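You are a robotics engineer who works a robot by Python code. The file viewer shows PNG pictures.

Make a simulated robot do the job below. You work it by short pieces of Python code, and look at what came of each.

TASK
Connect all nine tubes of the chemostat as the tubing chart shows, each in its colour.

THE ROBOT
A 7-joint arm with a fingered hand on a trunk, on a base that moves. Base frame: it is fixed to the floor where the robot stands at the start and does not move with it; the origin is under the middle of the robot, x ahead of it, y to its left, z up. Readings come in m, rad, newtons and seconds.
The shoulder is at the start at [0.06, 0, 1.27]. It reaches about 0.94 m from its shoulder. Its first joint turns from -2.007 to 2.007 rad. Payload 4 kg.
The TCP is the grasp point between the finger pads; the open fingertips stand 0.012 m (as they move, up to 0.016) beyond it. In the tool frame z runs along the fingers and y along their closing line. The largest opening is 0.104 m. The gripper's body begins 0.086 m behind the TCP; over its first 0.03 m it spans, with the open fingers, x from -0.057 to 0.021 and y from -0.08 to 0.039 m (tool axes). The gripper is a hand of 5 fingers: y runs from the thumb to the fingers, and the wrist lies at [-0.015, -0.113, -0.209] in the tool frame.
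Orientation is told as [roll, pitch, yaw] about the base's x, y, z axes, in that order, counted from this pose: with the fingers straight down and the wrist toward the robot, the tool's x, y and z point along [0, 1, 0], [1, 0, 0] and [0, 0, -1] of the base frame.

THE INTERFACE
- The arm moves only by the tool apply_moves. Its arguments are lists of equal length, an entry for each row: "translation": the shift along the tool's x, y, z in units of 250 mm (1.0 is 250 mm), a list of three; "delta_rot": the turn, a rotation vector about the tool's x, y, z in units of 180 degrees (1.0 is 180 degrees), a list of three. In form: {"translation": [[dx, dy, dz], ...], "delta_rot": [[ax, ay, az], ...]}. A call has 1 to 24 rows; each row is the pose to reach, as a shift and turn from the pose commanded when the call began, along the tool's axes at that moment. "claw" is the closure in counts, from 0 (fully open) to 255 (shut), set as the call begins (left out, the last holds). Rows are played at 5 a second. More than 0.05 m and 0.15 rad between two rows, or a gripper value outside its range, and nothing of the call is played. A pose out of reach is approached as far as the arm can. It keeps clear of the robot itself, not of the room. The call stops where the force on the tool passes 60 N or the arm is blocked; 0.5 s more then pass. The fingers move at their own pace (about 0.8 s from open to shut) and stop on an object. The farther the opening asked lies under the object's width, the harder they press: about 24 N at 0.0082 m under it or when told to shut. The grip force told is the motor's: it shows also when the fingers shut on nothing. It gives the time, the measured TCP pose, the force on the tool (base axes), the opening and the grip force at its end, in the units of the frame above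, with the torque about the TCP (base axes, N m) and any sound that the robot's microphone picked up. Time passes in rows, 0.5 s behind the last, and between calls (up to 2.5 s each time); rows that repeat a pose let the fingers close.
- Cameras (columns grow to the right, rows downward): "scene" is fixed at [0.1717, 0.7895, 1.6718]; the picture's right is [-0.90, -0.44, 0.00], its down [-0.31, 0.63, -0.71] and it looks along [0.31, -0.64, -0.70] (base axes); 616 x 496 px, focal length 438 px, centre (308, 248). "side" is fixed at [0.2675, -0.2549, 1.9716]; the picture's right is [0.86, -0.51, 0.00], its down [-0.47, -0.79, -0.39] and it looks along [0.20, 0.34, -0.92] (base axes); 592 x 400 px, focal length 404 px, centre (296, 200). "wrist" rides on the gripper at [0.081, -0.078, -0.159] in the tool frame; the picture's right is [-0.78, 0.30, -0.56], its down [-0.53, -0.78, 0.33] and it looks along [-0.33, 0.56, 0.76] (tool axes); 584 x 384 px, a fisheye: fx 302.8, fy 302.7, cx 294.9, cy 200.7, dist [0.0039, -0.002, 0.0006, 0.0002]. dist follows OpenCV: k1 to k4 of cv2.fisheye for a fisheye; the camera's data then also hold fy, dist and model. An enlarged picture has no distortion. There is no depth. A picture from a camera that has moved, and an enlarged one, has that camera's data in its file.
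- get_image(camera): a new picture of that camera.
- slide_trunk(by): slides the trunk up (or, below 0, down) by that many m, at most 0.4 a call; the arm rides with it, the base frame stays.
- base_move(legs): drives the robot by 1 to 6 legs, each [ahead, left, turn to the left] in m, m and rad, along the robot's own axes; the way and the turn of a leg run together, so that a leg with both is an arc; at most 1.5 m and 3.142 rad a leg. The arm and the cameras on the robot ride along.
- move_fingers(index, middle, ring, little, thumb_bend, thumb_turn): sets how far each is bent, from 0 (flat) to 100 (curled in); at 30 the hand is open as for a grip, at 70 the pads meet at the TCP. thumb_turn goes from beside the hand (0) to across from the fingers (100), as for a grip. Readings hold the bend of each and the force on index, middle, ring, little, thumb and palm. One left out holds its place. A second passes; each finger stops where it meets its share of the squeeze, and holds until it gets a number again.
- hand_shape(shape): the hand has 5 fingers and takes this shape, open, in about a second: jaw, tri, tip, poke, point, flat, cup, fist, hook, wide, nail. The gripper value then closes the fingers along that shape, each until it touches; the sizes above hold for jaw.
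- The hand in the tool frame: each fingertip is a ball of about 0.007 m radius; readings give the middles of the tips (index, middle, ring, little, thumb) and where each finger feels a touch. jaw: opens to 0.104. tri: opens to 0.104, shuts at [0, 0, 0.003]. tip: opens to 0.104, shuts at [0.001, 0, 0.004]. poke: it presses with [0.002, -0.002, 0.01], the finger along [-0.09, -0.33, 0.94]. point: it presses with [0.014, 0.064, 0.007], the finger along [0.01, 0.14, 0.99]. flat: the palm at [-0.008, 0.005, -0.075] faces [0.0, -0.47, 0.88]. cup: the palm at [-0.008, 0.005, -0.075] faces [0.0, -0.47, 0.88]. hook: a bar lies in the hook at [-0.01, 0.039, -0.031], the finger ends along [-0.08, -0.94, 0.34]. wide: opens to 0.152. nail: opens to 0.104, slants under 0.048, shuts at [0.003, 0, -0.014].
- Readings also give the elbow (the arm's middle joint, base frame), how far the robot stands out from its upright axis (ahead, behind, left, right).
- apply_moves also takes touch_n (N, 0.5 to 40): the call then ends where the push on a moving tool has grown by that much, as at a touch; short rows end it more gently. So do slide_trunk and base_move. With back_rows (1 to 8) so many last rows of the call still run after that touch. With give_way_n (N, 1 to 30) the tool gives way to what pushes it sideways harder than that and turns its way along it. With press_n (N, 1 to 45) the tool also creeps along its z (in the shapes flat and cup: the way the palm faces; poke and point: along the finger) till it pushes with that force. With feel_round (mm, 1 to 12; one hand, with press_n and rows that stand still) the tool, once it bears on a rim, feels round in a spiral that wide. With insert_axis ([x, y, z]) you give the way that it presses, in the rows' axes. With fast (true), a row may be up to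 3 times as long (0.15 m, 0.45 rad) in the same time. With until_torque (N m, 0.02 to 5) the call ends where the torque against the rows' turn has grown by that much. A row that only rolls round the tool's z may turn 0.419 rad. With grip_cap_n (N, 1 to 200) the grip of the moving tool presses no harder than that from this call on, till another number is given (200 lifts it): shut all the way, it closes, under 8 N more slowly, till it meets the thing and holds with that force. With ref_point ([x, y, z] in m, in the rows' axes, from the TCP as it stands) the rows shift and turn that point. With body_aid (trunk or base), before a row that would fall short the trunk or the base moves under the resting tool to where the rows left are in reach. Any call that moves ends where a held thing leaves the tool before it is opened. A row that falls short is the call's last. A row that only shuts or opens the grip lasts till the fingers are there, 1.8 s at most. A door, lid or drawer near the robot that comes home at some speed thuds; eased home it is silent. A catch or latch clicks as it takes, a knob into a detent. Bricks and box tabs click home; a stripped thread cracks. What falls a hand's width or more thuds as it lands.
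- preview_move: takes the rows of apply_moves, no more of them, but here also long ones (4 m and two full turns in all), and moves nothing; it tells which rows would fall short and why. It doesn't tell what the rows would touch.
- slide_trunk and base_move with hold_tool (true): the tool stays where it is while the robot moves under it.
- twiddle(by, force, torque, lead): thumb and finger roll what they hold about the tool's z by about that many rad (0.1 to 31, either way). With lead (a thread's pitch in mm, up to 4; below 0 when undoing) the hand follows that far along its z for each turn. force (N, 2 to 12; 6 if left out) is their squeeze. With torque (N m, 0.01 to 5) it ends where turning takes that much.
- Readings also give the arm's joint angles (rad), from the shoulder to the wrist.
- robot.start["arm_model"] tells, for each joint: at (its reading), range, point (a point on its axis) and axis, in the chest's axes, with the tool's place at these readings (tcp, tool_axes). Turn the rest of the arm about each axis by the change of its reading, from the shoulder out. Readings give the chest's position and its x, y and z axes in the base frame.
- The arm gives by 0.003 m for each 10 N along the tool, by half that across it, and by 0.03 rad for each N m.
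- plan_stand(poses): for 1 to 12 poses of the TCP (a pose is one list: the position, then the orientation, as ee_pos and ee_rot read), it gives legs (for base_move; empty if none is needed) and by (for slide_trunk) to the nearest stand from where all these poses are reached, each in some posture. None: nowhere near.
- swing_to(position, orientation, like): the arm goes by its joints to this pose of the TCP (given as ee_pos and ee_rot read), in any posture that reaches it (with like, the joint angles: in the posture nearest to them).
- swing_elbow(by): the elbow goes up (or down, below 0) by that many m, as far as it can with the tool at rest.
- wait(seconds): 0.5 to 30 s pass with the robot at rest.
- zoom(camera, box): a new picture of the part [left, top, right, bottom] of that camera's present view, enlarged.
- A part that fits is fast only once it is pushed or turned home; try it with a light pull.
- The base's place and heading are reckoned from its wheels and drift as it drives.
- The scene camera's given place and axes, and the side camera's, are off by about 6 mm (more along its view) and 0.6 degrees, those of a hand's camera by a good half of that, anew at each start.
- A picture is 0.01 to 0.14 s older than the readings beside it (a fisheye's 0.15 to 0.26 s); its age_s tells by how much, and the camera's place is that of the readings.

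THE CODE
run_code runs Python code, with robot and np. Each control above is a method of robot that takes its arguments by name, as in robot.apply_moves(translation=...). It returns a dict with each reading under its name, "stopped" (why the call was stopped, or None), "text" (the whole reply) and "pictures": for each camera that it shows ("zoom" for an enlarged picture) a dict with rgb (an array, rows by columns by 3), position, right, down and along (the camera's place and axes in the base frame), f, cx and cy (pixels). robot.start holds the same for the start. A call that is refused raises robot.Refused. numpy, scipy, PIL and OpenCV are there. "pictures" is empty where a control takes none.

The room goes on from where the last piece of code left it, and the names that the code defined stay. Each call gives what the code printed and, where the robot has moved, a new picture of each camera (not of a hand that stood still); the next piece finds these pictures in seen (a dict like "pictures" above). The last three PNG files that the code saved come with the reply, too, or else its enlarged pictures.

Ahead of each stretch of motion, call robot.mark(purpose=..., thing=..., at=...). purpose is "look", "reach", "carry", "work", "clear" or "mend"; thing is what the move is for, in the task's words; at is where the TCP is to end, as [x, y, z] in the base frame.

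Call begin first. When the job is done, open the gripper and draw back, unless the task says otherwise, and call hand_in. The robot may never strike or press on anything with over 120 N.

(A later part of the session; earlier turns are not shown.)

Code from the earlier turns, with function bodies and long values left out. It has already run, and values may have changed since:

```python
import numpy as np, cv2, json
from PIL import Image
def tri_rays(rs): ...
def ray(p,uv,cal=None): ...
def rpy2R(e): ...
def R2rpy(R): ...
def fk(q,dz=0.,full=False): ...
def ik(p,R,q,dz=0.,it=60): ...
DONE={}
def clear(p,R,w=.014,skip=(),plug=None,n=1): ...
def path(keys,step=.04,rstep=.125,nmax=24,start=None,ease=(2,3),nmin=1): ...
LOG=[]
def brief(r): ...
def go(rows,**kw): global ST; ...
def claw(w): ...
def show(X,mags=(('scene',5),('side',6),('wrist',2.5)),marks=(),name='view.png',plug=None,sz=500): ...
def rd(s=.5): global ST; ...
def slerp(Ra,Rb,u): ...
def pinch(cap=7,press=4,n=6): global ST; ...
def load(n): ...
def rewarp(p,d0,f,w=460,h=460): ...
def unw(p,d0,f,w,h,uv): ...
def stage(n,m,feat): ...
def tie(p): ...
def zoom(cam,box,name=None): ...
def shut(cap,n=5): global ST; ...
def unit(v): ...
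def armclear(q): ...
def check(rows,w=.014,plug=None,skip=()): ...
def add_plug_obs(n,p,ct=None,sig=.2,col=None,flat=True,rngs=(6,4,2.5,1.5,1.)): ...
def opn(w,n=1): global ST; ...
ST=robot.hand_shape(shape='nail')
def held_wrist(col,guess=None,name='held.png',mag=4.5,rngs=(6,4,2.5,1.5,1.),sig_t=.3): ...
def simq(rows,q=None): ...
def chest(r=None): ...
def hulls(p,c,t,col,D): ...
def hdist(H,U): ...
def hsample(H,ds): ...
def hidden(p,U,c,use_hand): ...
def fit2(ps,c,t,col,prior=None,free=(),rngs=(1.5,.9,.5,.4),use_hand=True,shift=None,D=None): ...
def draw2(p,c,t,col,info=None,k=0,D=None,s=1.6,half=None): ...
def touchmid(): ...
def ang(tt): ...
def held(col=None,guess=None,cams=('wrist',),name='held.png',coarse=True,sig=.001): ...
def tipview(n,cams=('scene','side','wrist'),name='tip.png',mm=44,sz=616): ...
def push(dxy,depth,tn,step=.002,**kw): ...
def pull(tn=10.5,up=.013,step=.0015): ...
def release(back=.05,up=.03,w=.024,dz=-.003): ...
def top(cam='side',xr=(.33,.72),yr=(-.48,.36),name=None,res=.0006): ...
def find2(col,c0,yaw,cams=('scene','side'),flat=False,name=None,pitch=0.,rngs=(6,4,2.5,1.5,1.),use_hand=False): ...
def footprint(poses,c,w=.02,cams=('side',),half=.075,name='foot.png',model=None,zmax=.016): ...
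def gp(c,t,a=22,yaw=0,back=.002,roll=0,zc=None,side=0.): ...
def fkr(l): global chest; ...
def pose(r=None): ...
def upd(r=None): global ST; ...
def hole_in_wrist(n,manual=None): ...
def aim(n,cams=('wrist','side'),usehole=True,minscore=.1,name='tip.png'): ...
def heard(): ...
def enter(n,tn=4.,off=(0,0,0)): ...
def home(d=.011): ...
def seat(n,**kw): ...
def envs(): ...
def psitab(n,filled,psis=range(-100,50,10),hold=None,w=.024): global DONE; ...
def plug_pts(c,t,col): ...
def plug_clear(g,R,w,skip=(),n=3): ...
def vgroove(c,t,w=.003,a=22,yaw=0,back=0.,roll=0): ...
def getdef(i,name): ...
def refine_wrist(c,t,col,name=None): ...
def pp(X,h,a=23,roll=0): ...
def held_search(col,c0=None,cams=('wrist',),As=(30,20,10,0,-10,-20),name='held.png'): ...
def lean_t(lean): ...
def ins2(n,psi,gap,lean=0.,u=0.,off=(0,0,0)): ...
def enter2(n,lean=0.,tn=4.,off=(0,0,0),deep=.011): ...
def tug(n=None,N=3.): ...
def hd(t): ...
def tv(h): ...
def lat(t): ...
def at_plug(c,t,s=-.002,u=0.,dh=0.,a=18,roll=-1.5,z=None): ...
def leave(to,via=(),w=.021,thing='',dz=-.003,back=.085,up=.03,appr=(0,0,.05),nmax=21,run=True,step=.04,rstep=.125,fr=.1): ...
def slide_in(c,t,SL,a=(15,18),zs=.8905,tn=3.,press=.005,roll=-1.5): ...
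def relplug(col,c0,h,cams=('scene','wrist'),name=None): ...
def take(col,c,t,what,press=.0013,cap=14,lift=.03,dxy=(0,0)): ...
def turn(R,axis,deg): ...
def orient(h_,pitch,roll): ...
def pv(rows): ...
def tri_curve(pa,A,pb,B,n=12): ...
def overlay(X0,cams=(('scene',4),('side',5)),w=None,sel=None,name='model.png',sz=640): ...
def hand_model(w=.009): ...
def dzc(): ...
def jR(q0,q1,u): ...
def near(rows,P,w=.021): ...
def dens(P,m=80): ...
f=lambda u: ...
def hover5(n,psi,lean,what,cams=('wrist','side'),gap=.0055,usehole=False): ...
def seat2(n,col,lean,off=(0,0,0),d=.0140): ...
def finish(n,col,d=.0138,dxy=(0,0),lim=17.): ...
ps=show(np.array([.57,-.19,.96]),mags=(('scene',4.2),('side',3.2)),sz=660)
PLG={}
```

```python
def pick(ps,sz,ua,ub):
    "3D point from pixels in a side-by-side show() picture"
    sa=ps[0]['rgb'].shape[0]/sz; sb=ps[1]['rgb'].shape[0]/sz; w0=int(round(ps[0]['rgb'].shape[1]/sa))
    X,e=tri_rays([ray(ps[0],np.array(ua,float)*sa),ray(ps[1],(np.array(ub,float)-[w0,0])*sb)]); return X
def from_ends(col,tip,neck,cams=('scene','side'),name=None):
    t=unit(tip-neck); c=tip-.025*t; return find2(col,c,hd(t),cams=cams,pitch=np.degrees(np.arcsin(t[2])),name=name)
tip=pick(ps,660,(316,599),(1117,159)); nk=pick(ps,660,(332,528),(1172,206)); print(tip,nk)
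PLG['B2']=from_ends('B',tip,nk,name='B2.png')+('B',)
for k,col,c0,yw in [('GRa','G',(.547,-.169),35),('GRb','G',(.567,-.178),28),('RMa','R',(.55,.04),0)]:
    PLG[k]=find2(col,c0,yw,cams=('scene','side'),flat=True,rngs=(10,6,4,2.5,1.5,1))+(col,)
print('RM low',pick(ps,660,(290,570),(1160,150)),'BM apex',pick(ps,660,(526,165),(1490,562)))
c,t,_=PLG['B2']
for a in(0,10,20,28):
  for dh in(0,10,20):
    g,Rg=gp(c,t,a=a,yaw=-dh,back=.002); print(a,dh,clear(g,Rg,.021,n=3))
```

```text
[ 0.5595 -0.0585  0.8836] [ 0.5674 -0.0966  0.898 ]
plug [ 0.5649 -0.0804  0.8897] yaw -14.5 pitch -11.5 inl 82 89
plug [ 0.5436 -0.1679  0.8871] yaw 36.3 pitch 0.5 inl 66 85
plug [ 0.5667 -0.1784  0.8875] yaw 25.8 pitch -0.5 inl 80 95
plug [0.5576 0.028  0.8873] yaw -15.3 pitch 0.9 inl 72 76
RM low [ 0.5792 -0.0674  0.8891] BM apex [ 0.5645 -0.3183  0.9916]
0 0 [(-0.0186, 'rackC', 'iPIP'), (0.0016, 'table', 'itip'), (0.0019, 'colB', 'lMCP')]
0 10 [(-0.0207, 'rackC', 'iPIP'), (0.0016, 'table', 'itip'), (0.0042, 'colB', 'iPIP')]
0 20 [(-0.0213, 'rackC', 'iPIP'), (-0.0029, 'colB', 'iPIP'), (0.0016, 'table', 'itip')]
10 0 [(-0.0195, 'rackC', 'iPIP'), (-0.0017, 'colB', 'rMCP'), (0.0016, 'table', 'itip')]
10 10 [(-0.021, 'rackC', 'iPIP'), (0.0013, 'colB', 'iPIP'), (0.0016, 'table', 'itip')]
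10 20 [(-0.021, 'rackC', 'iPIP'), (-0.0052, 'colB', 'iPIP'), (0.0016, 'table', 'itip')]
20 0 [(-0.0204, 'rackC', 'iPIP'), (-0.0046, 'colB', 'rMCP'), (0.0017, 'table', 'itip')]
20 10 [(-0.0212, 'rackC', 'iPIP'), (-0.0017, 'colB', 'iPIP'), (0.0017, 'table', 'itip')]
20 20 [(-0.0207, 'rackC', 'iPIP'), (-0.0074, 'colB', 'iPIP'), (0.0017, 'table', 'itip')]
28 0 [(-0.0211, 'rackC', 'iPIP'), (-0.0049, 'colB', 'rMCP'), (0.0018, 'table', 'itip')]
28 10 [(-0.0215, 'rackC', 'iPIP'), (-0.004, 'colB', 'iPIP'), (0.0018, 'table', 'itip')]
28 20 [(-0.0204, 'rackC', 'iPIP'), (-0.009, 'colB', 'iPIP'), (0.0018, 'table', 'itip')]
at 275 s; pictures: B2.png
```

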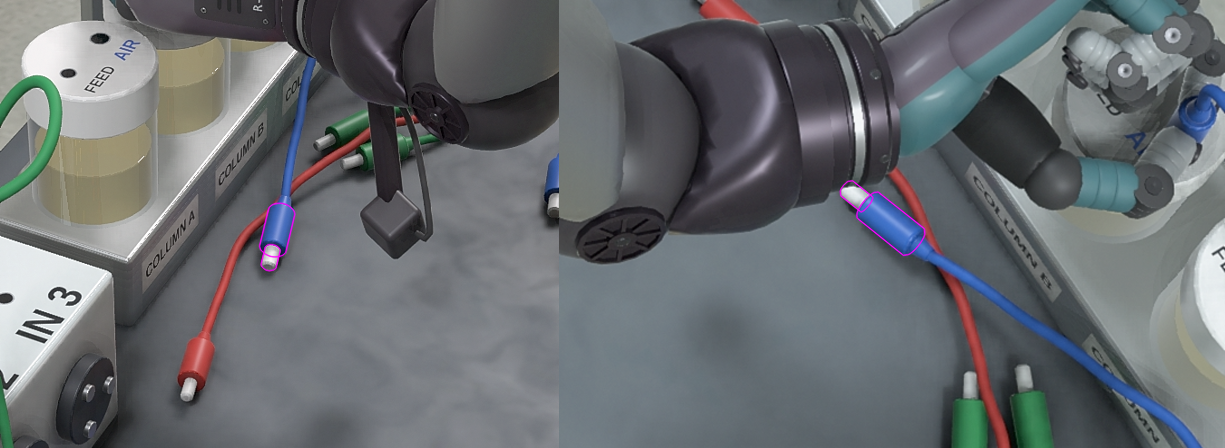

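```python
c,t,_=PLG['RMa']
for a in(15,20,24):
  for dh in(0,8,14,20):
    g,Rg=at_plug(c,t,-.002,0,dh,a=a); print(a,dh,clear(g,Rg,.021,skip=('table',),n=3))
g,Rg=at_plug(c,t,-.002,0,10,a=22); p,R=pose(); q0=np.array(ST['joint angles'])
for qq in([-.4,.9,-.2,2.1,-.4,-.6,.8],[-.4,.9,-.2,2.1,-2.8,.6,3.],[-.4,.9,-.2,2.1,2.5,.6,-2.2]): print(ik(g,Rg,qq,dz=-.1,it=150))
rows=leave((g+[0,0,.022],Rg),via=[((.52,-.01,1.01),.7)],run=False,appr=(-.01,0,.05)); print(simq(rows)[0][::2].round(2))
```

```text
15 0 [(0.0004, 'rackC', 'rMCP'), (0.0017, 'colA', 'lMCP'), (0.0253, 'pump', 'iPIP')]
15 8 [(0.0001, 'rackC', 'iPIP'), (0.0086, 'colA', 'rMCP'), (0.0309, 'pump', 'iDIP')]
15 14 [(-0.0033, 'rackC', 'iPIP'), (0.0128, 'colA', 'rMCP'), (0.0347, 'pump', 'iDIP')]
15 20 [(-0.0072, 'rackC', 'iPIP'), (0.0159, 'colA', 'iPIP'), (0.0376, 'pump', 'itip')]
20 0 [(-0.0005, 'rackC', 'rMCP'), (0.0003, 'colA', 'palm'), (0.0262, 'pump', 'iDIP')]
20 8 [(-0.003, 'rackC', 'iPIP'), (0.0072, 'colA', 'rMCP'), (0.0311, 'pump', 'iDIP')]
20 14 [(-0.0057, 'rackC', 'iPIP'), (0.0121, 'colA', 'rMCP'), (0.0348, 'pump', 'iDIP')]
20 20 [(-0.0095, 'rackC', 'iPIP'), (0.0145, 'colA', 'iPIP'), (0.0376, 'pump', 'itip')]
24 0 [(-0.0028, 'rackC', 'rMCP'), (-0.0006, 'colA', 'palm'), (0.0263, 'pump', 'iDIP')]
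24 8 [(-0.0054, 'rackC', 'iPIP'), (0.0064, 'colA', 'rMCP'), (0.0312, 'pump', 'iDIP')]
24 14 [(-0.0069, 'rackC', 'iPIP'), (0.0118, 'colA', 'rMCP'), (0.035, 'pump', 'iDIP')]
24 20 [(-0.0093, 'rackC', 'iPIP'), (0.0135, 'colA', 'iPIP'), (0.0376, 'pump', 'itip')]
(array([ 0.0995,  0.9025, -0.1044,  1.8868, -1.1044, -0.6001,  1.1005]), np.float64(1.633844205255563e-05))
(array([ 0.8873,  1.1955,  0.8739,  1.8864, -2.4827,  0.1753,  1.8745]), np.float64(9.420169635387569e-05))
(array([-0.0073,  0.9167, -0.2317,  1.8867,  2.0465,  0.6762, -1.9755]), np.float64(8.119896307524349e-05))
rows 20 steps [0.028 0.125] least 18 (0.0037, 'rackC', 'iDIP') end (0.0037, 'rackC', 'iDIP') forearm (0.118, 'colB') qend [ 0.92  1.17  0.93  1.9  -2.24  0.19  1.64] ik 0.0002
   ['every row is in reach']
[(0.0018, 'colB', 'ttip'), (0.0048, 'colB', 'ttip'), (0.0117, 'colB', 'ttip'), (0.0253, 'colA', 'itip'), (0.0299, 'colA', 'itip')]
[[-0.37  1.01 -0.54  1.92 -2.8   1.04  2.05]
 [-0.44  1.03 -0.61  1.94 -2.78  1.03  2.1 ]
 [-0.47  0.94 -0.56  2.01 -2.73  1.01  2.04]
 [-0.35  0.71 -0.32  2.1  -2.68  0.93  1.91]
 [-0.03  0.56  0.06  2.14 -2.6   0.8   1.81]
 [ 0.36  0.53  0.49  2.16 -2.5   0.69  1.73]
 [ 0.64  0.55  0.76  2.17 -2.4   0.55  1.71]
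 [ 0.79  0.59  0.86  2.16 -2.35  0.39  1.75]
 [ 0.88  0.71  0.91  2.11 -2.29  0.25  1.77]
 [ 0.9   0.91  0.91  2.01 -2.23  0.15  1.74]
 [ 0.91  1.13  0.92  1.92 -2.24  0.17  1.68]
 [ 0.92  1.17  0.92  1.9  -2.24  0.19  1.65]]
at 275 s; pictures: scene, wrist, side
```

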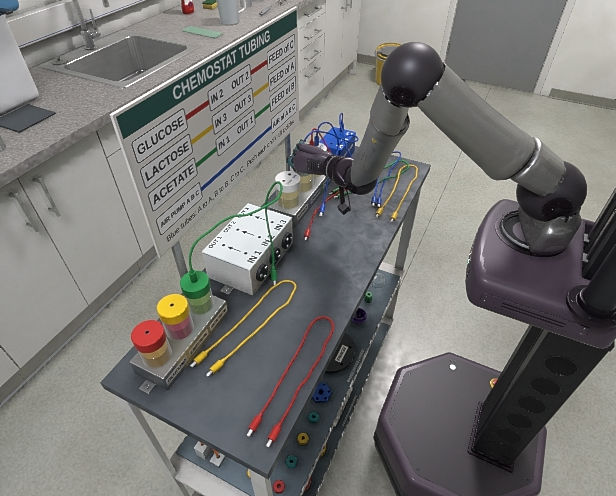

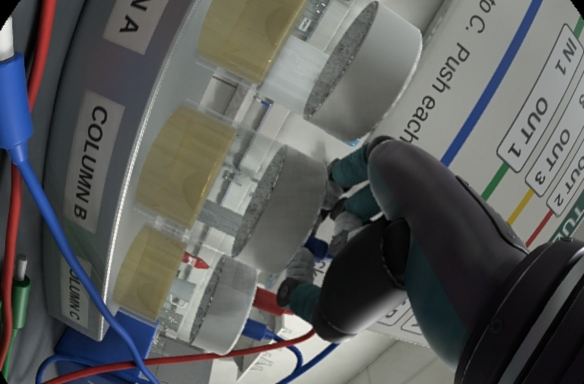

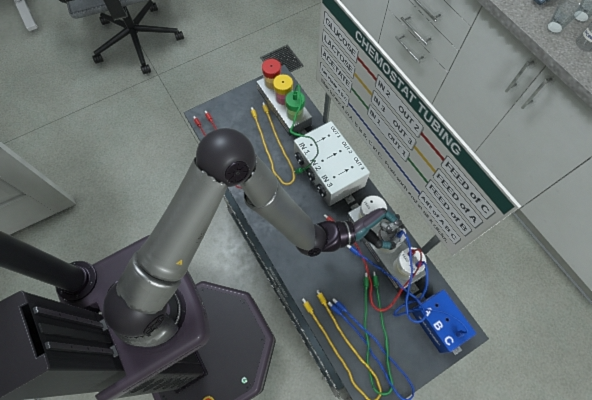

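```python
sa=ps[0]['rgb'].shape[0]/660; sb=ps[1]['rgb'].shape[0]/660
LEG=tri_curve(ps[0],np.array([(332,528),(340,490),(348,450),(358,388)])*sa,ps[1],(np.array([(1172,206),(1230,248),(1270,275),(1320,308),(1350,330),(1385,365)])-[820,0])*sb,8); print(LEG.round(3))
RML=tri_curve(ps[0],np.array([(290,570),(312,545),(340,520),(385,482),(425,456),(470,447)])*sa,ps[1],(np.array([(1160,150),(1185,195),(1205,240),(1225,300),(1237,350),(1235,420)])-[820,0])*sb,8); print(RML.round(3))
p,R=pose(); d=unit(np.r_[R[:2,2],0]); p1=p-[0,0,.002]; q0=np.array(ST['joint angles'])
Rk=pp((.53,-.13,.9),0,a=8)[1]; IT=np.array([.006,.059,.003]); gk=np.array([.5915,-.122,.899])-Rk@IT; print(gk)
back=(p1-d*.085+[-.01,0,.035],R); qb,_=ik(*back,q0,dz=-.1)
top_=(gk+[-.025,.02,.075],Rk); q1,e=ik(*top_,[-.1,.8,-.2,2.,-.8,-.6,.9],dz=-.1,it=100); print(qb.round(2),q1.round(2),e)
for u in np.linspace(0,1,9):
    X,RR=fk(qb+(q1-qb)*u,dzc(),True)[:2]; print(round(u,2),X.round(3),RR[:,2].round(2),clear(X,RR,.021))
```

```text
[[ 0.567 -0.097  0.898]
 [ 0.576 -0.116  0.889]
 [ 0.58  -0.131  0.895]
 [ 0.584 -0.146  0.902]
 [ 0.588 -0.16   0.908]
 [ 0.593 -0.176  0.915]
 [ 0.601 -0.196  0.912]
 [ 0.612 -0.22   0.893]]
[[ 0.579 -0.067  0.889]
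 [ 0.579 -0.087  0.885]
 [ 0.576 -0.108  0.887]
 [ 0.57  -0.128  0.889]
 [ 0.564 -0.148  0.893]
 [ 0.556 -0.167  0.894]
 [ 0.546 -0.185  0.894]
 [ 0.535 -0.203  0.888]]
[ 0.5325 -0.1284  0.9011]
[-0.54  0.8  -0.48  2.14 -2.63  1.08  1.89] [ 0.21  0.53 -0.26  2.04 -1.55 -0.47  1.34] 2.4463970457291824e-05
0.0 [ 0.595 -0.068  1.054] [ 0.55 -0.82 -0.17] (0.0427, 'colA', 'itip')
0.12 [ 0.569 -0.122  1.024] [ 0.35 -0.89 -0.31] (0.0174, 'colB', 'iDIP')
0.25 [ 0.537 -0.158  0.994] [ 0.14 -0.88 -0.46] (0.0201, 'colB', 'iPIP')
0.38 [ 0.505 -0.174  0.966] [-0.03 -0.79 -0.61] (0.0492, 'colB', 'iPIP')
0.5 [ 0.481 -0.173  0.945] [-0.15 -0.65 -0.74] (0.058, 'table', 'iDIP')
0.62 [ 0.469 -0.16   0.933] [-0.22 -0.47 -0.86] (0.0478, 'table', 'iDIP')
0.75 [ 0.471 -0.14   0.933] [-0.21 -0.26 -0.94] (0.0513, 'table', 'iDIP')
0.88 [ 0.484 -0.121  0.948] [-0.13 -0.05 -0.99] (0.0607, 'colB', 'iPIP')
1.0 [ 0.507 -0.108  0.979] [ 0.    0.14 -0.99] (0.0428, 'colB', 'iPIP')
at 275 s; pictures: none, as the robot has not moved
```

```python
back=(np.array([.575,-.035,1.09]),R); qb,_=ik(*back,q0,dz=-.1)
top_=(np.array([.495,-.065,1.03]),Rk); q1,e=ik(*top_,[-.2,.7,-.4,2.,-1.2,-.6,1.1],dz=-.1,it=100); print(qb.round(2),q1.round(2),e)
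SW=[fk(qb+(q1-qb)*u,dzc(),True)[:2] for u in np.linspace(0,1,9)]; print([(X.round(3).tolist(),clear(X,RR,.021)[0]) for X,RR in SW])
rows=[(p1,R),(p1,R)]+path([(p1-d*.03+[0,0,.005],R),(p1-d*.075+[0,0,.03],R),back],step=.03,start=(p1,R),ease=(4,1))
def swing(P,Rr,like=None):
    global ST
    ST=robot.swing_to(position=list(map(float,P)),orientation=list(map(float,R2rpy(Rr))),**({} if like is None else dict(like=list(map(float,like))))); LOG.append({k:v for k,v in ST.items() if k!='pictures'}); brief(ST); upd()
print(np.abs(rpy2R(R2rpy(Rk))-Rk).max())
if check(rows[3:],.021) and min(X[2] for X,_ in SW)>.975:
    robot.mark(purpose='clear',thing='blue tube end in AIR of column B',at=back[0].tolist()); go(rows,claw=claw(.021))
    robot.mark(purpose='reach',thing='blue tube for line B, second end',at=top_[0].tolist()); swing(*top_,q1)
```

```text
[-0.63  0.63 -0.45  2.21 -2.52  1.04  1.73] [-0.13  0.37 -0.52  2.11 -1.73 -0.48  1.64] 1.6815996068720954e-05
[([0.575, -0.035, 1.093], 0.084), ([0.559, -0.077, 1.067], 0.0616), ([0.538, -0.105, 1.041], 0.0527), ([0.516, -0.12, 1.019], 0.0515), ([0.498, -0.122, 1.002], 0.0565), ([0.486, -0.114, 0.994], 0.0643), ([0.482, -0.099, 0.995], 0.0697), ([0.486, -0.081, 1.008], 0.0751), ([0.495, -0.065, 1.033], 0.0848)]
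3.3306690738754696e-16
rows 7 steps [0.027 0.   ] least 0 (0.005, 'colB', 'ttip') end (0.0809, 'colA', 'iDIP') forearm (0.122, 'colA') qend [-0.7   0.67 -0.54  2.21 -2.52  1.01  1.79] ik 0.0002
   ['every row is in reach']
t 277.9 stop None pos [0.5764, -0.0334, 1.0913] F [-0.4, -0.2, -0.6] T [0.02, 0.03, -0.02] w 0.0208 grip 0.0 ff [0.0, 0.0, 0.0, 0.0, 0.0, 0.1]
  q [-0.609, 0.642, -0.429, 2.206, -2.52, 1.054, 1.731] elbow [0.2306, 0.1173, 1.4557] trunk [-0.754, 0.236] tips [0.0031, 0.0184, -0.0148] [0.0028, -0.0184, -0.0153]
  > joints allow a turn about the tool's z of: [1.745, -0.873]
  > stops so far: 1
  off [1.6158 1.0974 1.5418] [ 0.03 -0.16  0.01]
t 280.9 stop None pos [0.4952, -0.0661, 1.0301] F [0.7, 0.3, -0.1] T [0.02, 0.0, -0.03] w 0.0208 grip 0.0 ff [0.1, 0.0, 0.1, 0.0, 0.0, 0.0]
  q [-0.115, 0.374, -0.506, 2.114, -1.709, -0.468, 1.618] elbow [0.1849, 0.0162, 1.4997] trunk [-0.754, 0.236] tips [0.0031, 0.0184, -0.0148] [0.0028, -0.0184, -0.0153]
  > stops so far: 1
at 281 s; pictures: scene, wrist, side
```

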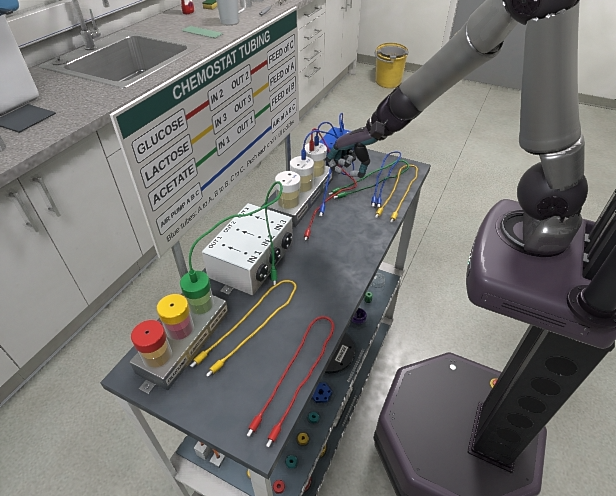

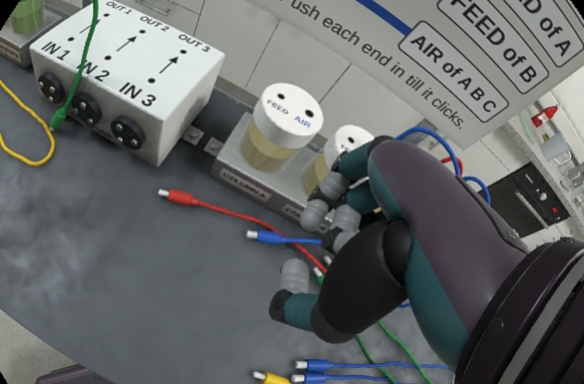

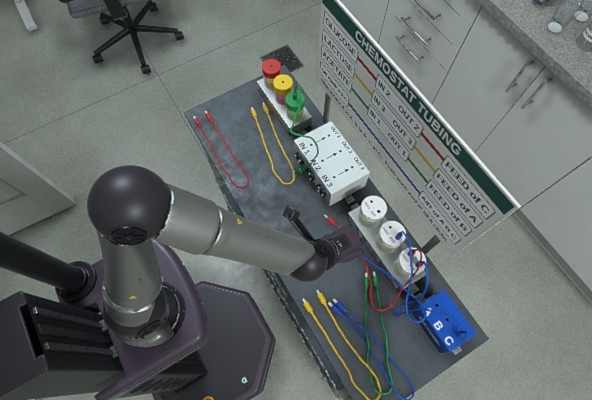

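```python
hov=gk+[-.003,0,.024]
rows=path([(np.array([.515,-.118,.985]),Rk),(hov,Rk)],step=.022,ease=(2,3)); rows+=[rows[-1]]
if check(rows,.021):
    robot.mark(purpose='reach',thing='blue tube for line B, behind its plug',at=hov.tolist()); go(rows,claw=0)
    p,R=pose(); print(ST['fingertips'],p+R@np.array(ST['fingertips'][0]))
    ps=show(np.array([.575,-.115,.905]),mags=(('scene',6),('wrist',3)),sz=660)
```

```text
rows 10 steps [0.02  0.001] least 8 (0.0224, 'colB', 'iPIP') end (0.0224, 'colB', 'iPIP') forearm (0.169, 'colC') qend [ 0.09  0.77 -0.44  1.93 -1.32 -0.62  1.2 ] ik 0.0001
   ['every row is in reach']
t 283.1 stop None pos [0.5277, -0.1268, 0.924] F [0.8, -0.5, -0.6] T [0.01, -0.01, 0.02] w 0.1021 grip 0.0 ff [0.1, 0.1, 0.0, 0.0, 0.1, 0.1]
  q [0.096, 0.764, -0.431, 1.943, -1.323, -0.616, 1.19] elbow [0.3004, -0.0227, 1.4286] trunk [-0.754, 0.236] tips [0.0004, 0.0577, 0.0021] [-0.0004, -0.0603, 0.0026]
  > joints allow a turn about the tool's z of: [3.84, -5.585]
  > stops so far: 1
  off [-1.718   1.5041 -1.6483] [0.01 0.1  0.13]
[[0.0004, 0.0577, 0.0021], [-0.0097, -0.004, -0.0467], [-0.0248, -0.0069, -0.0559], [-0.0355, -0.008, -0.0622], [-0.0004, -0.0603, 0.0026]] [ 0.5856 -0.1259  0.9215]
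at 283 s; pictures: scene, wrist, side, view.png
```

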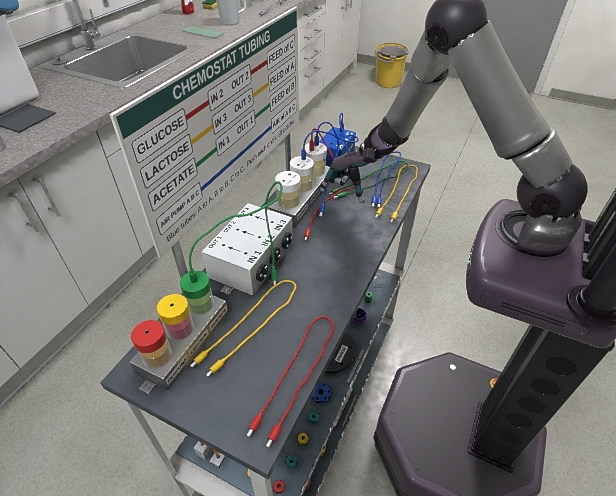

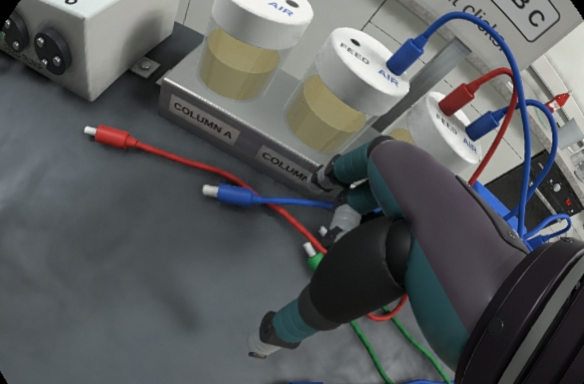

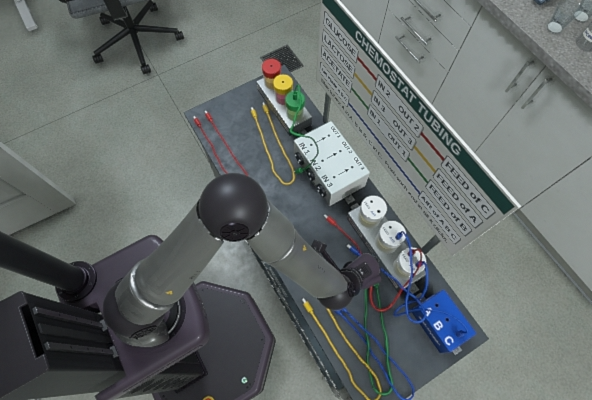

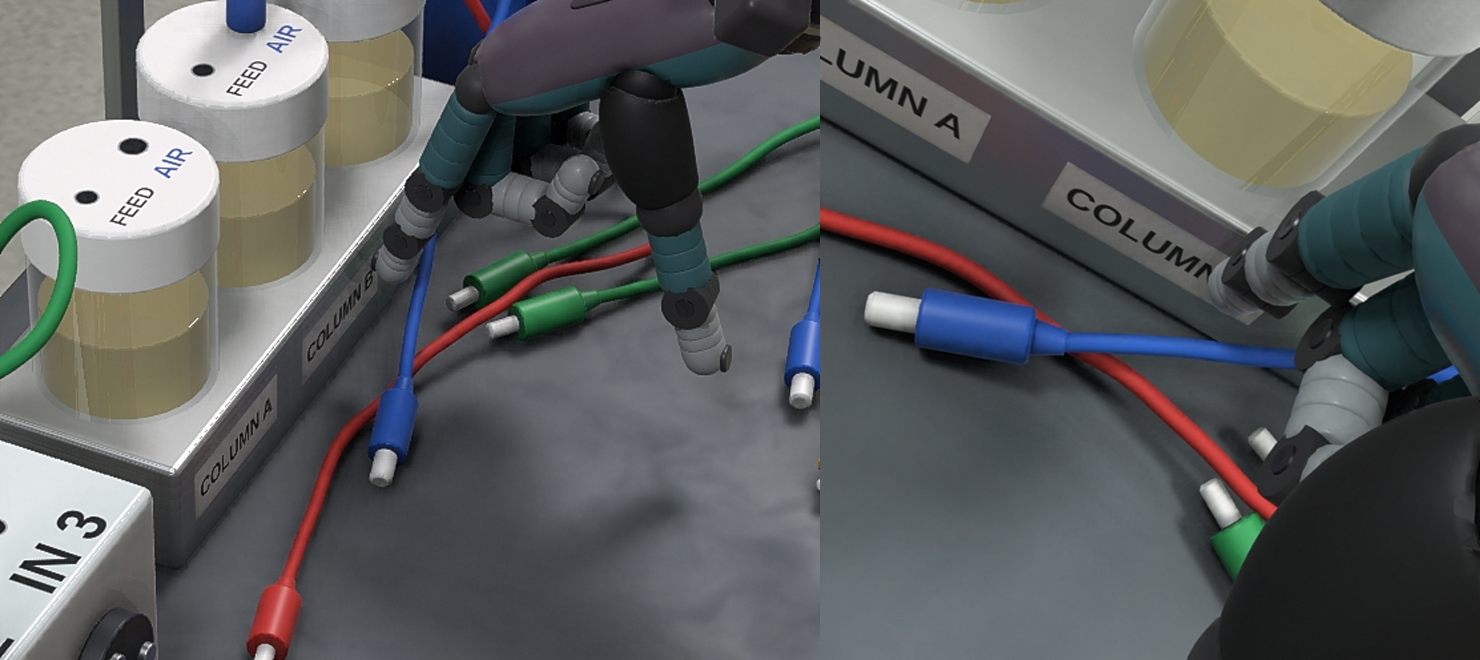

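```python
sa=ps[0]['rgb'].shape[0]/660; sb=ps[1]['rgb'].shape[0]/660
def on_curve(pa,ua,pb,B):
    "point of a tube: pixel ua in picture a, polyline B in picture b"
    B=np.array(B,float); s=np.r_[0,np.cumsum(np.linalg.norm(np.diff(B,axis=0),axis=1))]; u=np.linspace(0,s[-1],200); D=np.c_[np.interp(u,s,B[:,0]),np.interp(u,s,B[:,1])]
    r=[tri_rays([ray(pa,np.array(ua,float)),ray(pb,x)]) for x in D]; k=int(np.argmin([x[1][0] for x in r])); return r[k][0],round(r[k][1][0],4),k
SC=np.array([(404,385),(409,350),(416,315),(423,280),(430,248),(440,200)])*sa
for u in [(1070,342),(1130,344),(1190,348),(1250,353),(1290,358)]: print(on_curve(ps[1],(np.array(u)-[820,0])*sb,ps[0],SC))
SR=np.array([(340,440),(375,408),(420,358),(470,322),(520,290),(560,270)])*sa
for u in [(1010,298),(1110,366),(1170,412),(1230,470)]: print('red',on_curve(ps[1],(np.array(u)-[820,0])*sb,ps[0],SR))
```

```text
(array([ 0.57  , -0.1008,  0.8919]), np.float64(0.0003), 0)
(array([ 0.5743, -0.1132,  0.8966]), np.float64(0.0), 35)
(array([ 0.5775, -0.1256,  0.9028]), np.float64(0.0), 73)
(array([ 0.5808, -0.1382,  0.9085]), np.float64(0.0), 110)
(array([ 0.5832, -0.1472,  0.9114]), np.float64(0.0), 133)
red (array([ 0.5442, -0.0805,  0.9371]), np.float64(0.0), 109)
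red (array([ 0.5543, -0.1066,  0.9164]), np.float64(0.0), 111)
red (array([ 0.5565, -0.1248,  0.9078]), np.float64(0.0), 124)
red (array([ 0.551 , -0.1425,  0.9075]), np.float64(0.0), 153)
at 283 s; pictures: none, as the robot has not moved
```

```python
p,R=pose(); IT=np.array([.0004,.058,.0025])
def itip(X,h=0,a=8,roll=0):
    Rr=pp((0,0,0),h,a,roll)[1]; return np.array(X)-Rr@IT,Rr
rows=[itip((.5885,-.1245,.917)),itip((.5900,-.124,.912)),itip((.5902,-.124,.907)),itip((.5902,-.124,.9025)),itip((.589,-.124,.8995))]
rows+=[itip((x,-.124+(.589-x)*.15,.8995+min(.0012,(.589-x)*.08)),roll=min(3,(.589-x)*150)) for x in np.arange(.585,.534,-.005)]
robot.mark(purpose='work',thing='rake the blue tube end away from the rack',at=rows[-1][0].tolist())
go(rows,touch_n=4)
ps=show(np.array([.545,-.10,.895]),mags=(('scene',6),('wrist',3)),sz=660)
```

```text
t 286.8 stop None pos [0.4791, -0.1169, 0.9065] F [0.0, 0.2, 0.6] T [-0.02, -0.01, 0.0] w 0.1021 grip 0.0 ff [0.1, 0.0, 0.0, 0.0, 0.0, 0.0]
  q [0.082, 0.756, -0.457, 2.07, -1.25, -0.642, 1.077] elbow [0.2973, -0.0214, 1.4279] trunk [-0.754, 0.236] tips [0.0004, 0.0577, 0.0021] [-0.0004, -0.0603, 0.0026]
  > joints allow a turn about the tool's z of: [4.014, -5.585]
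  > stops so far: 1
  off [ 1.4977 -0.4025 -0.019 ] [ 0.2  -0.19  0.02]
at 287 s; pictures: scene, wrist, side, view.png
```

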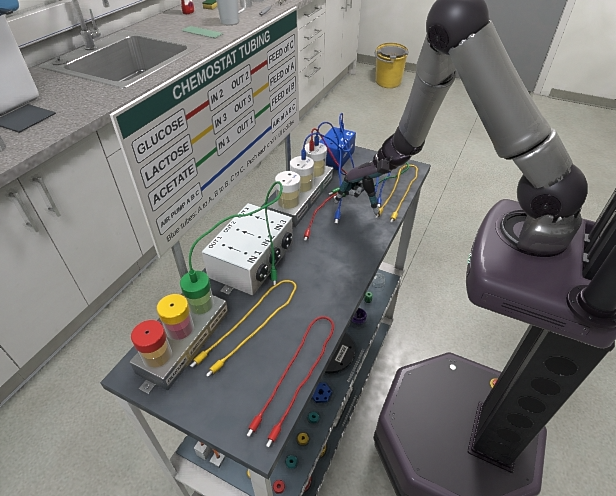

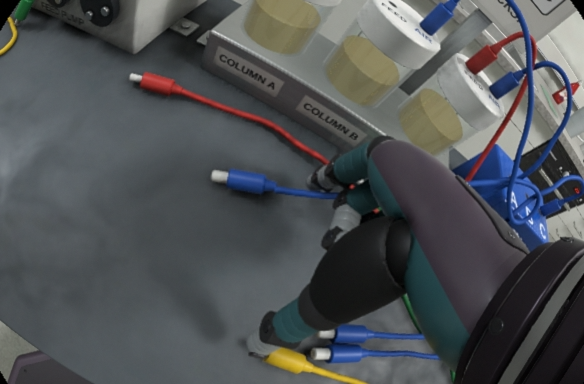

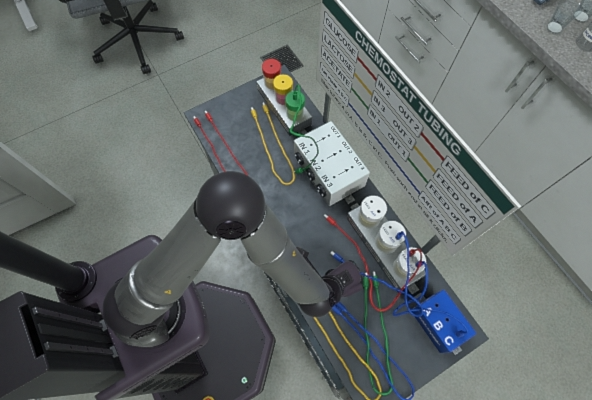

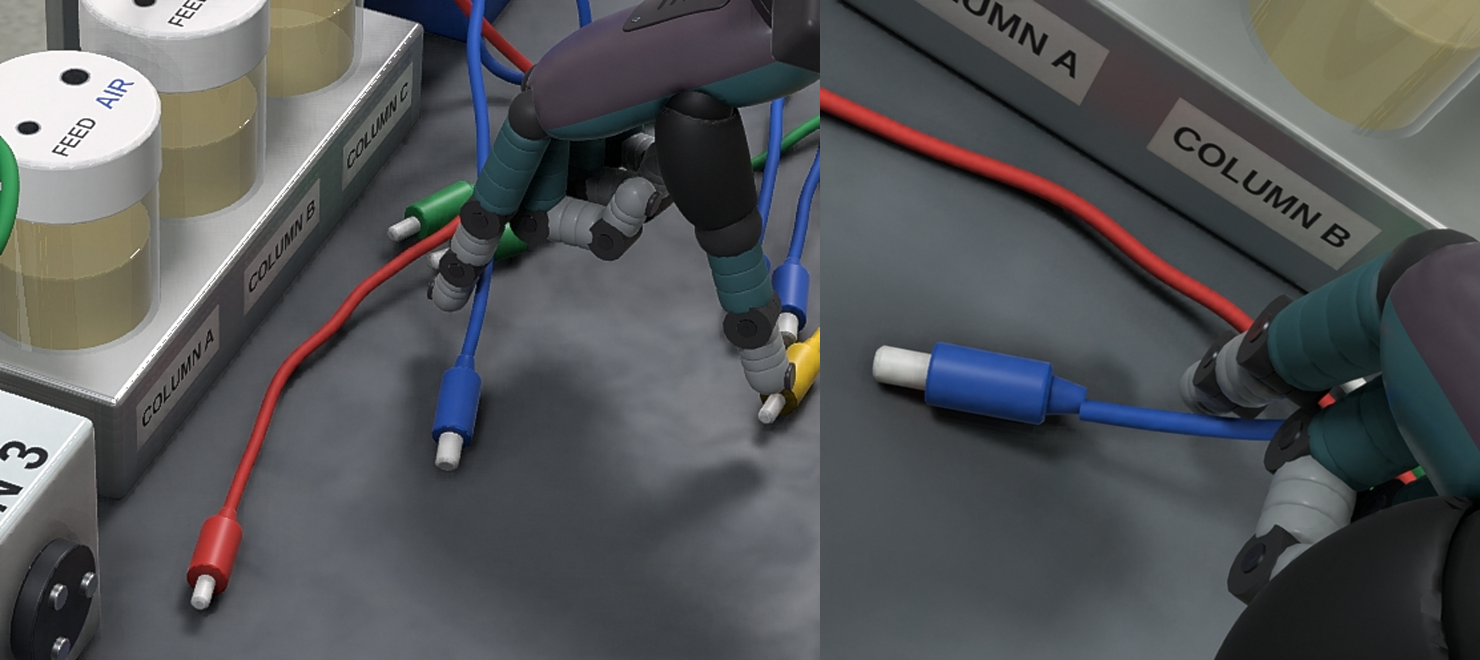

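```python
c,t=find2('B',(.518,-.072,.8895),-15,cams=('scene','wrist'),pitch=-11,rngs=(10,6,4,2.5,1.5,1))
g,Rg=gp(c,t,a=25,back=.002,roll=-1.5); hov=g+[-.003,0,.022]; p,R=pose()
rows=path([(p+[.02,.008,.022],slerp(R,Rg,.3)),(hov+[0,0,.012],Rg),(hov,Rg)],step=.016,ease=(0,2)); rows+=[rows[-1]]*2
if check(rows,.021):
    robot.mark(purpose='reach',thing='blue tube for line B, second end',at=hov.tolist()); go(rows,claw=claw(.022))
    ps=show(c,mags=(('scene',6),('wrist',4)),sz=600)
```

```text
plug [ 0.515  -0.0741  0.8905] yaw -13.6 pitch -14.1 inl 115 143
rows 8 steps [0.015 0.068] least 5 (0.0249, 'table', 'ttip') end (0.0249, 'table', 'ttip') forearm (0.157, 'table') qend [ 0.1   0.83 -0.39  1.95 -1.34 -0.77  1.02] ik 0.0
   ['every row is in reach']
t 289.0 stop None pos [0.5139, -0.0746, 0.8987] F [0.2, 0.7, -0.6] T [-0.01, -0.01, -0.01] w 0.023 grip 0.0 ff [0.1, 0.0, 0.0, 0.0, 0.1, 0.1]
  q [0.098, 0.827, -0.38, 1.96, -1.332, -0.757, 1.014] elbow [0.3151, -0.0241, 1.4107] trunk [-0.754, 0.236] tips [0.0029, 0.0174, -0.0141] [0.0021, -0.0199, -0.0162]
  > mean force: [0.17, 0.12, -0.41]
  > joints allow a turn about the tool's z of: [4.014, -5.411]
  > stops so far: 1
  off [0.4076 0.3145 0.0637] [-0.12  0.05 -0.09]
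at 289 s; pictures: scene, wrist, side, view.png
```

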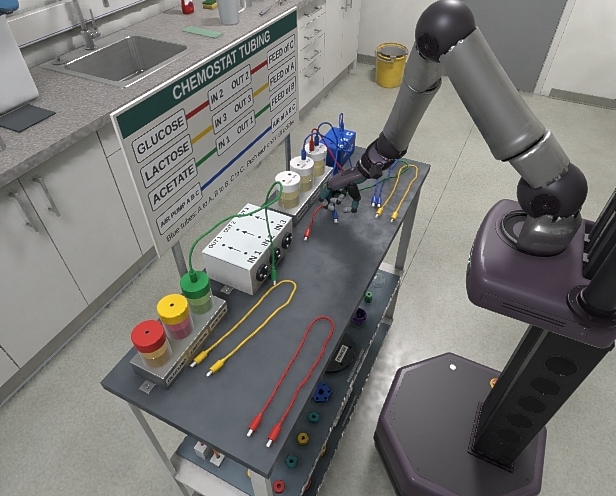

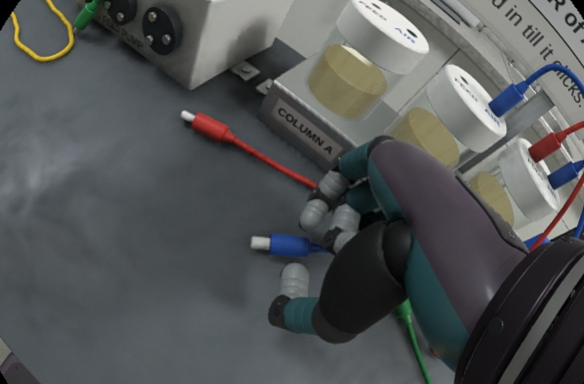

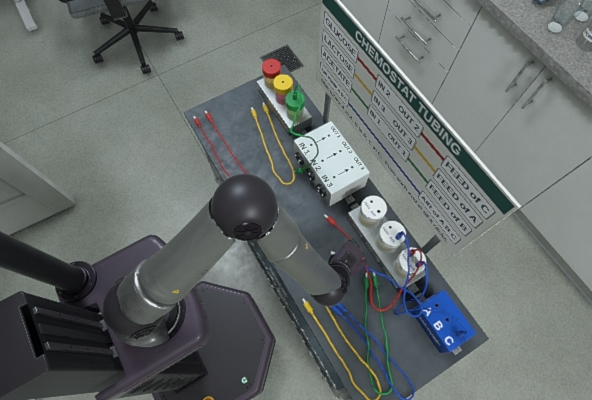

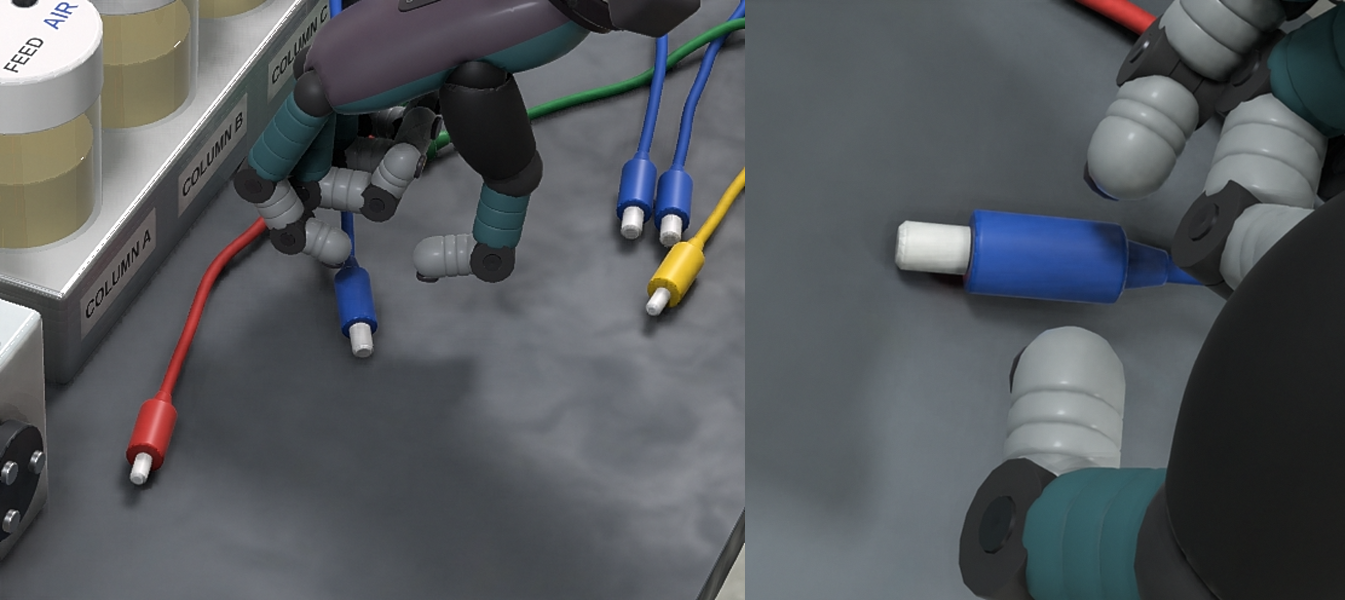

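```python
import inspect
c,t=find2('B',(.52,-.072,.8905),-22,cams=('scene','wrist'),pitch=-14,rngs=(10,6,4,2.5,1.5,1),name='f.png')
print(pose(),ST['joint angles'])
```

```text
plug [ 0.5211 -0.0715  0.889 ] yaw -31.8 pitch -9.7 inl 121 142
(array([ 0.5138, -0.0747,  0.8989]), array([[-0.2402,  0.9705, -0.0214],
       [ 0.9527,  0.2399,  0.1866],
       [ 0.1862,  0.0245, -0.9822]])) [0.098, 0.827, -0.38, 1.96, -1.332, -0.757, 1.014]
at 289 s; pictures: f.png
```

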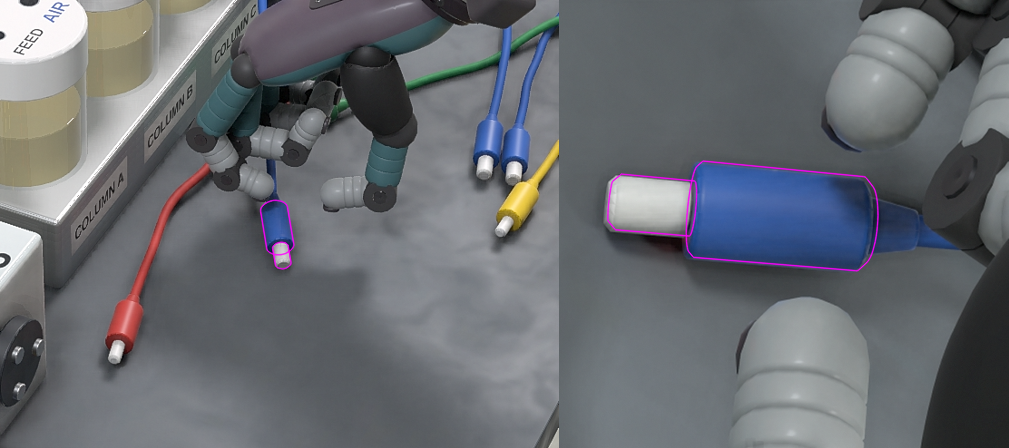

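```python
c2,t2=find2('B',c,-30,cams=('scene','side','wrist'),pitch=-10,rngs=(4,2.5,1.5,1),name='f.png')
cB,tB=c,t
for yaw in(0,6,12):
  for a in (22,25):
    g,Rg=gp(cB,tB,a=a,yaw=-yaw,back=.002,roll=-1.5); print(yaw,a,g,clear(g,Rg,.023,n=3),hd(Rg[:,0]))
Image.fromarray(robot.get_image(camera='scene')['pictures']['scene']['rgb']).resize((1232,992),Image.LANCZOS).save('s.png')
```

```text
plug [ 0.5211 -0.0713  0.8892] yaw -31.8 pitch -9.7 inl 136 156
0 22 [ 0.5225 -0.0716  0.8748] [(0.0011, 'table', 'ttip'), (0.0241, 'colB', 'lMCP'), (0.0247, 'rackC', 'lMCP')] -32.41790953276279
0 25 [ 0.5221 -0.0709  0.8748] [(0.0012, 'table', 'ttip'), (0.0226, 'colB', 'lMCP'), (0.0229, 'rackC', 'lMCP')] -32.50000164438838
6 22 [ 0.5225 -0.0717  0.8748] [(0.0011, 'table', 'ttip'), (0.0256, 'rackC', 'iPIP'), (0.0296, 'colB', 'lMCP')] -26.41790953276279
6 25 [ 0.5221 -0.071   0.8748] [(0.0012, 'table', 'ttip'), (0.0251, 'rackC', 'iPIP'), (0.0286, 'colB', 'lMCP')] -26.500001644388373
12 22 [ 0.5225 -0.0719  0.8748] [(0.0011, 'table', 'ttip'), (0.0239, 'rackC', 'iPIP'), (0.0345, 'colA', 'iPIP')] -20.417909532762792
12 25 [ 0.5222 -0.0712  0.8748] [(0.0012, 'table', 'ttip'), (0.0236, 'rackC', 'iPIP'), (0.0346, 'colA', 'iPIP')] -20.500001644388377
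at 289 s; pictures: f.png, s.png
```

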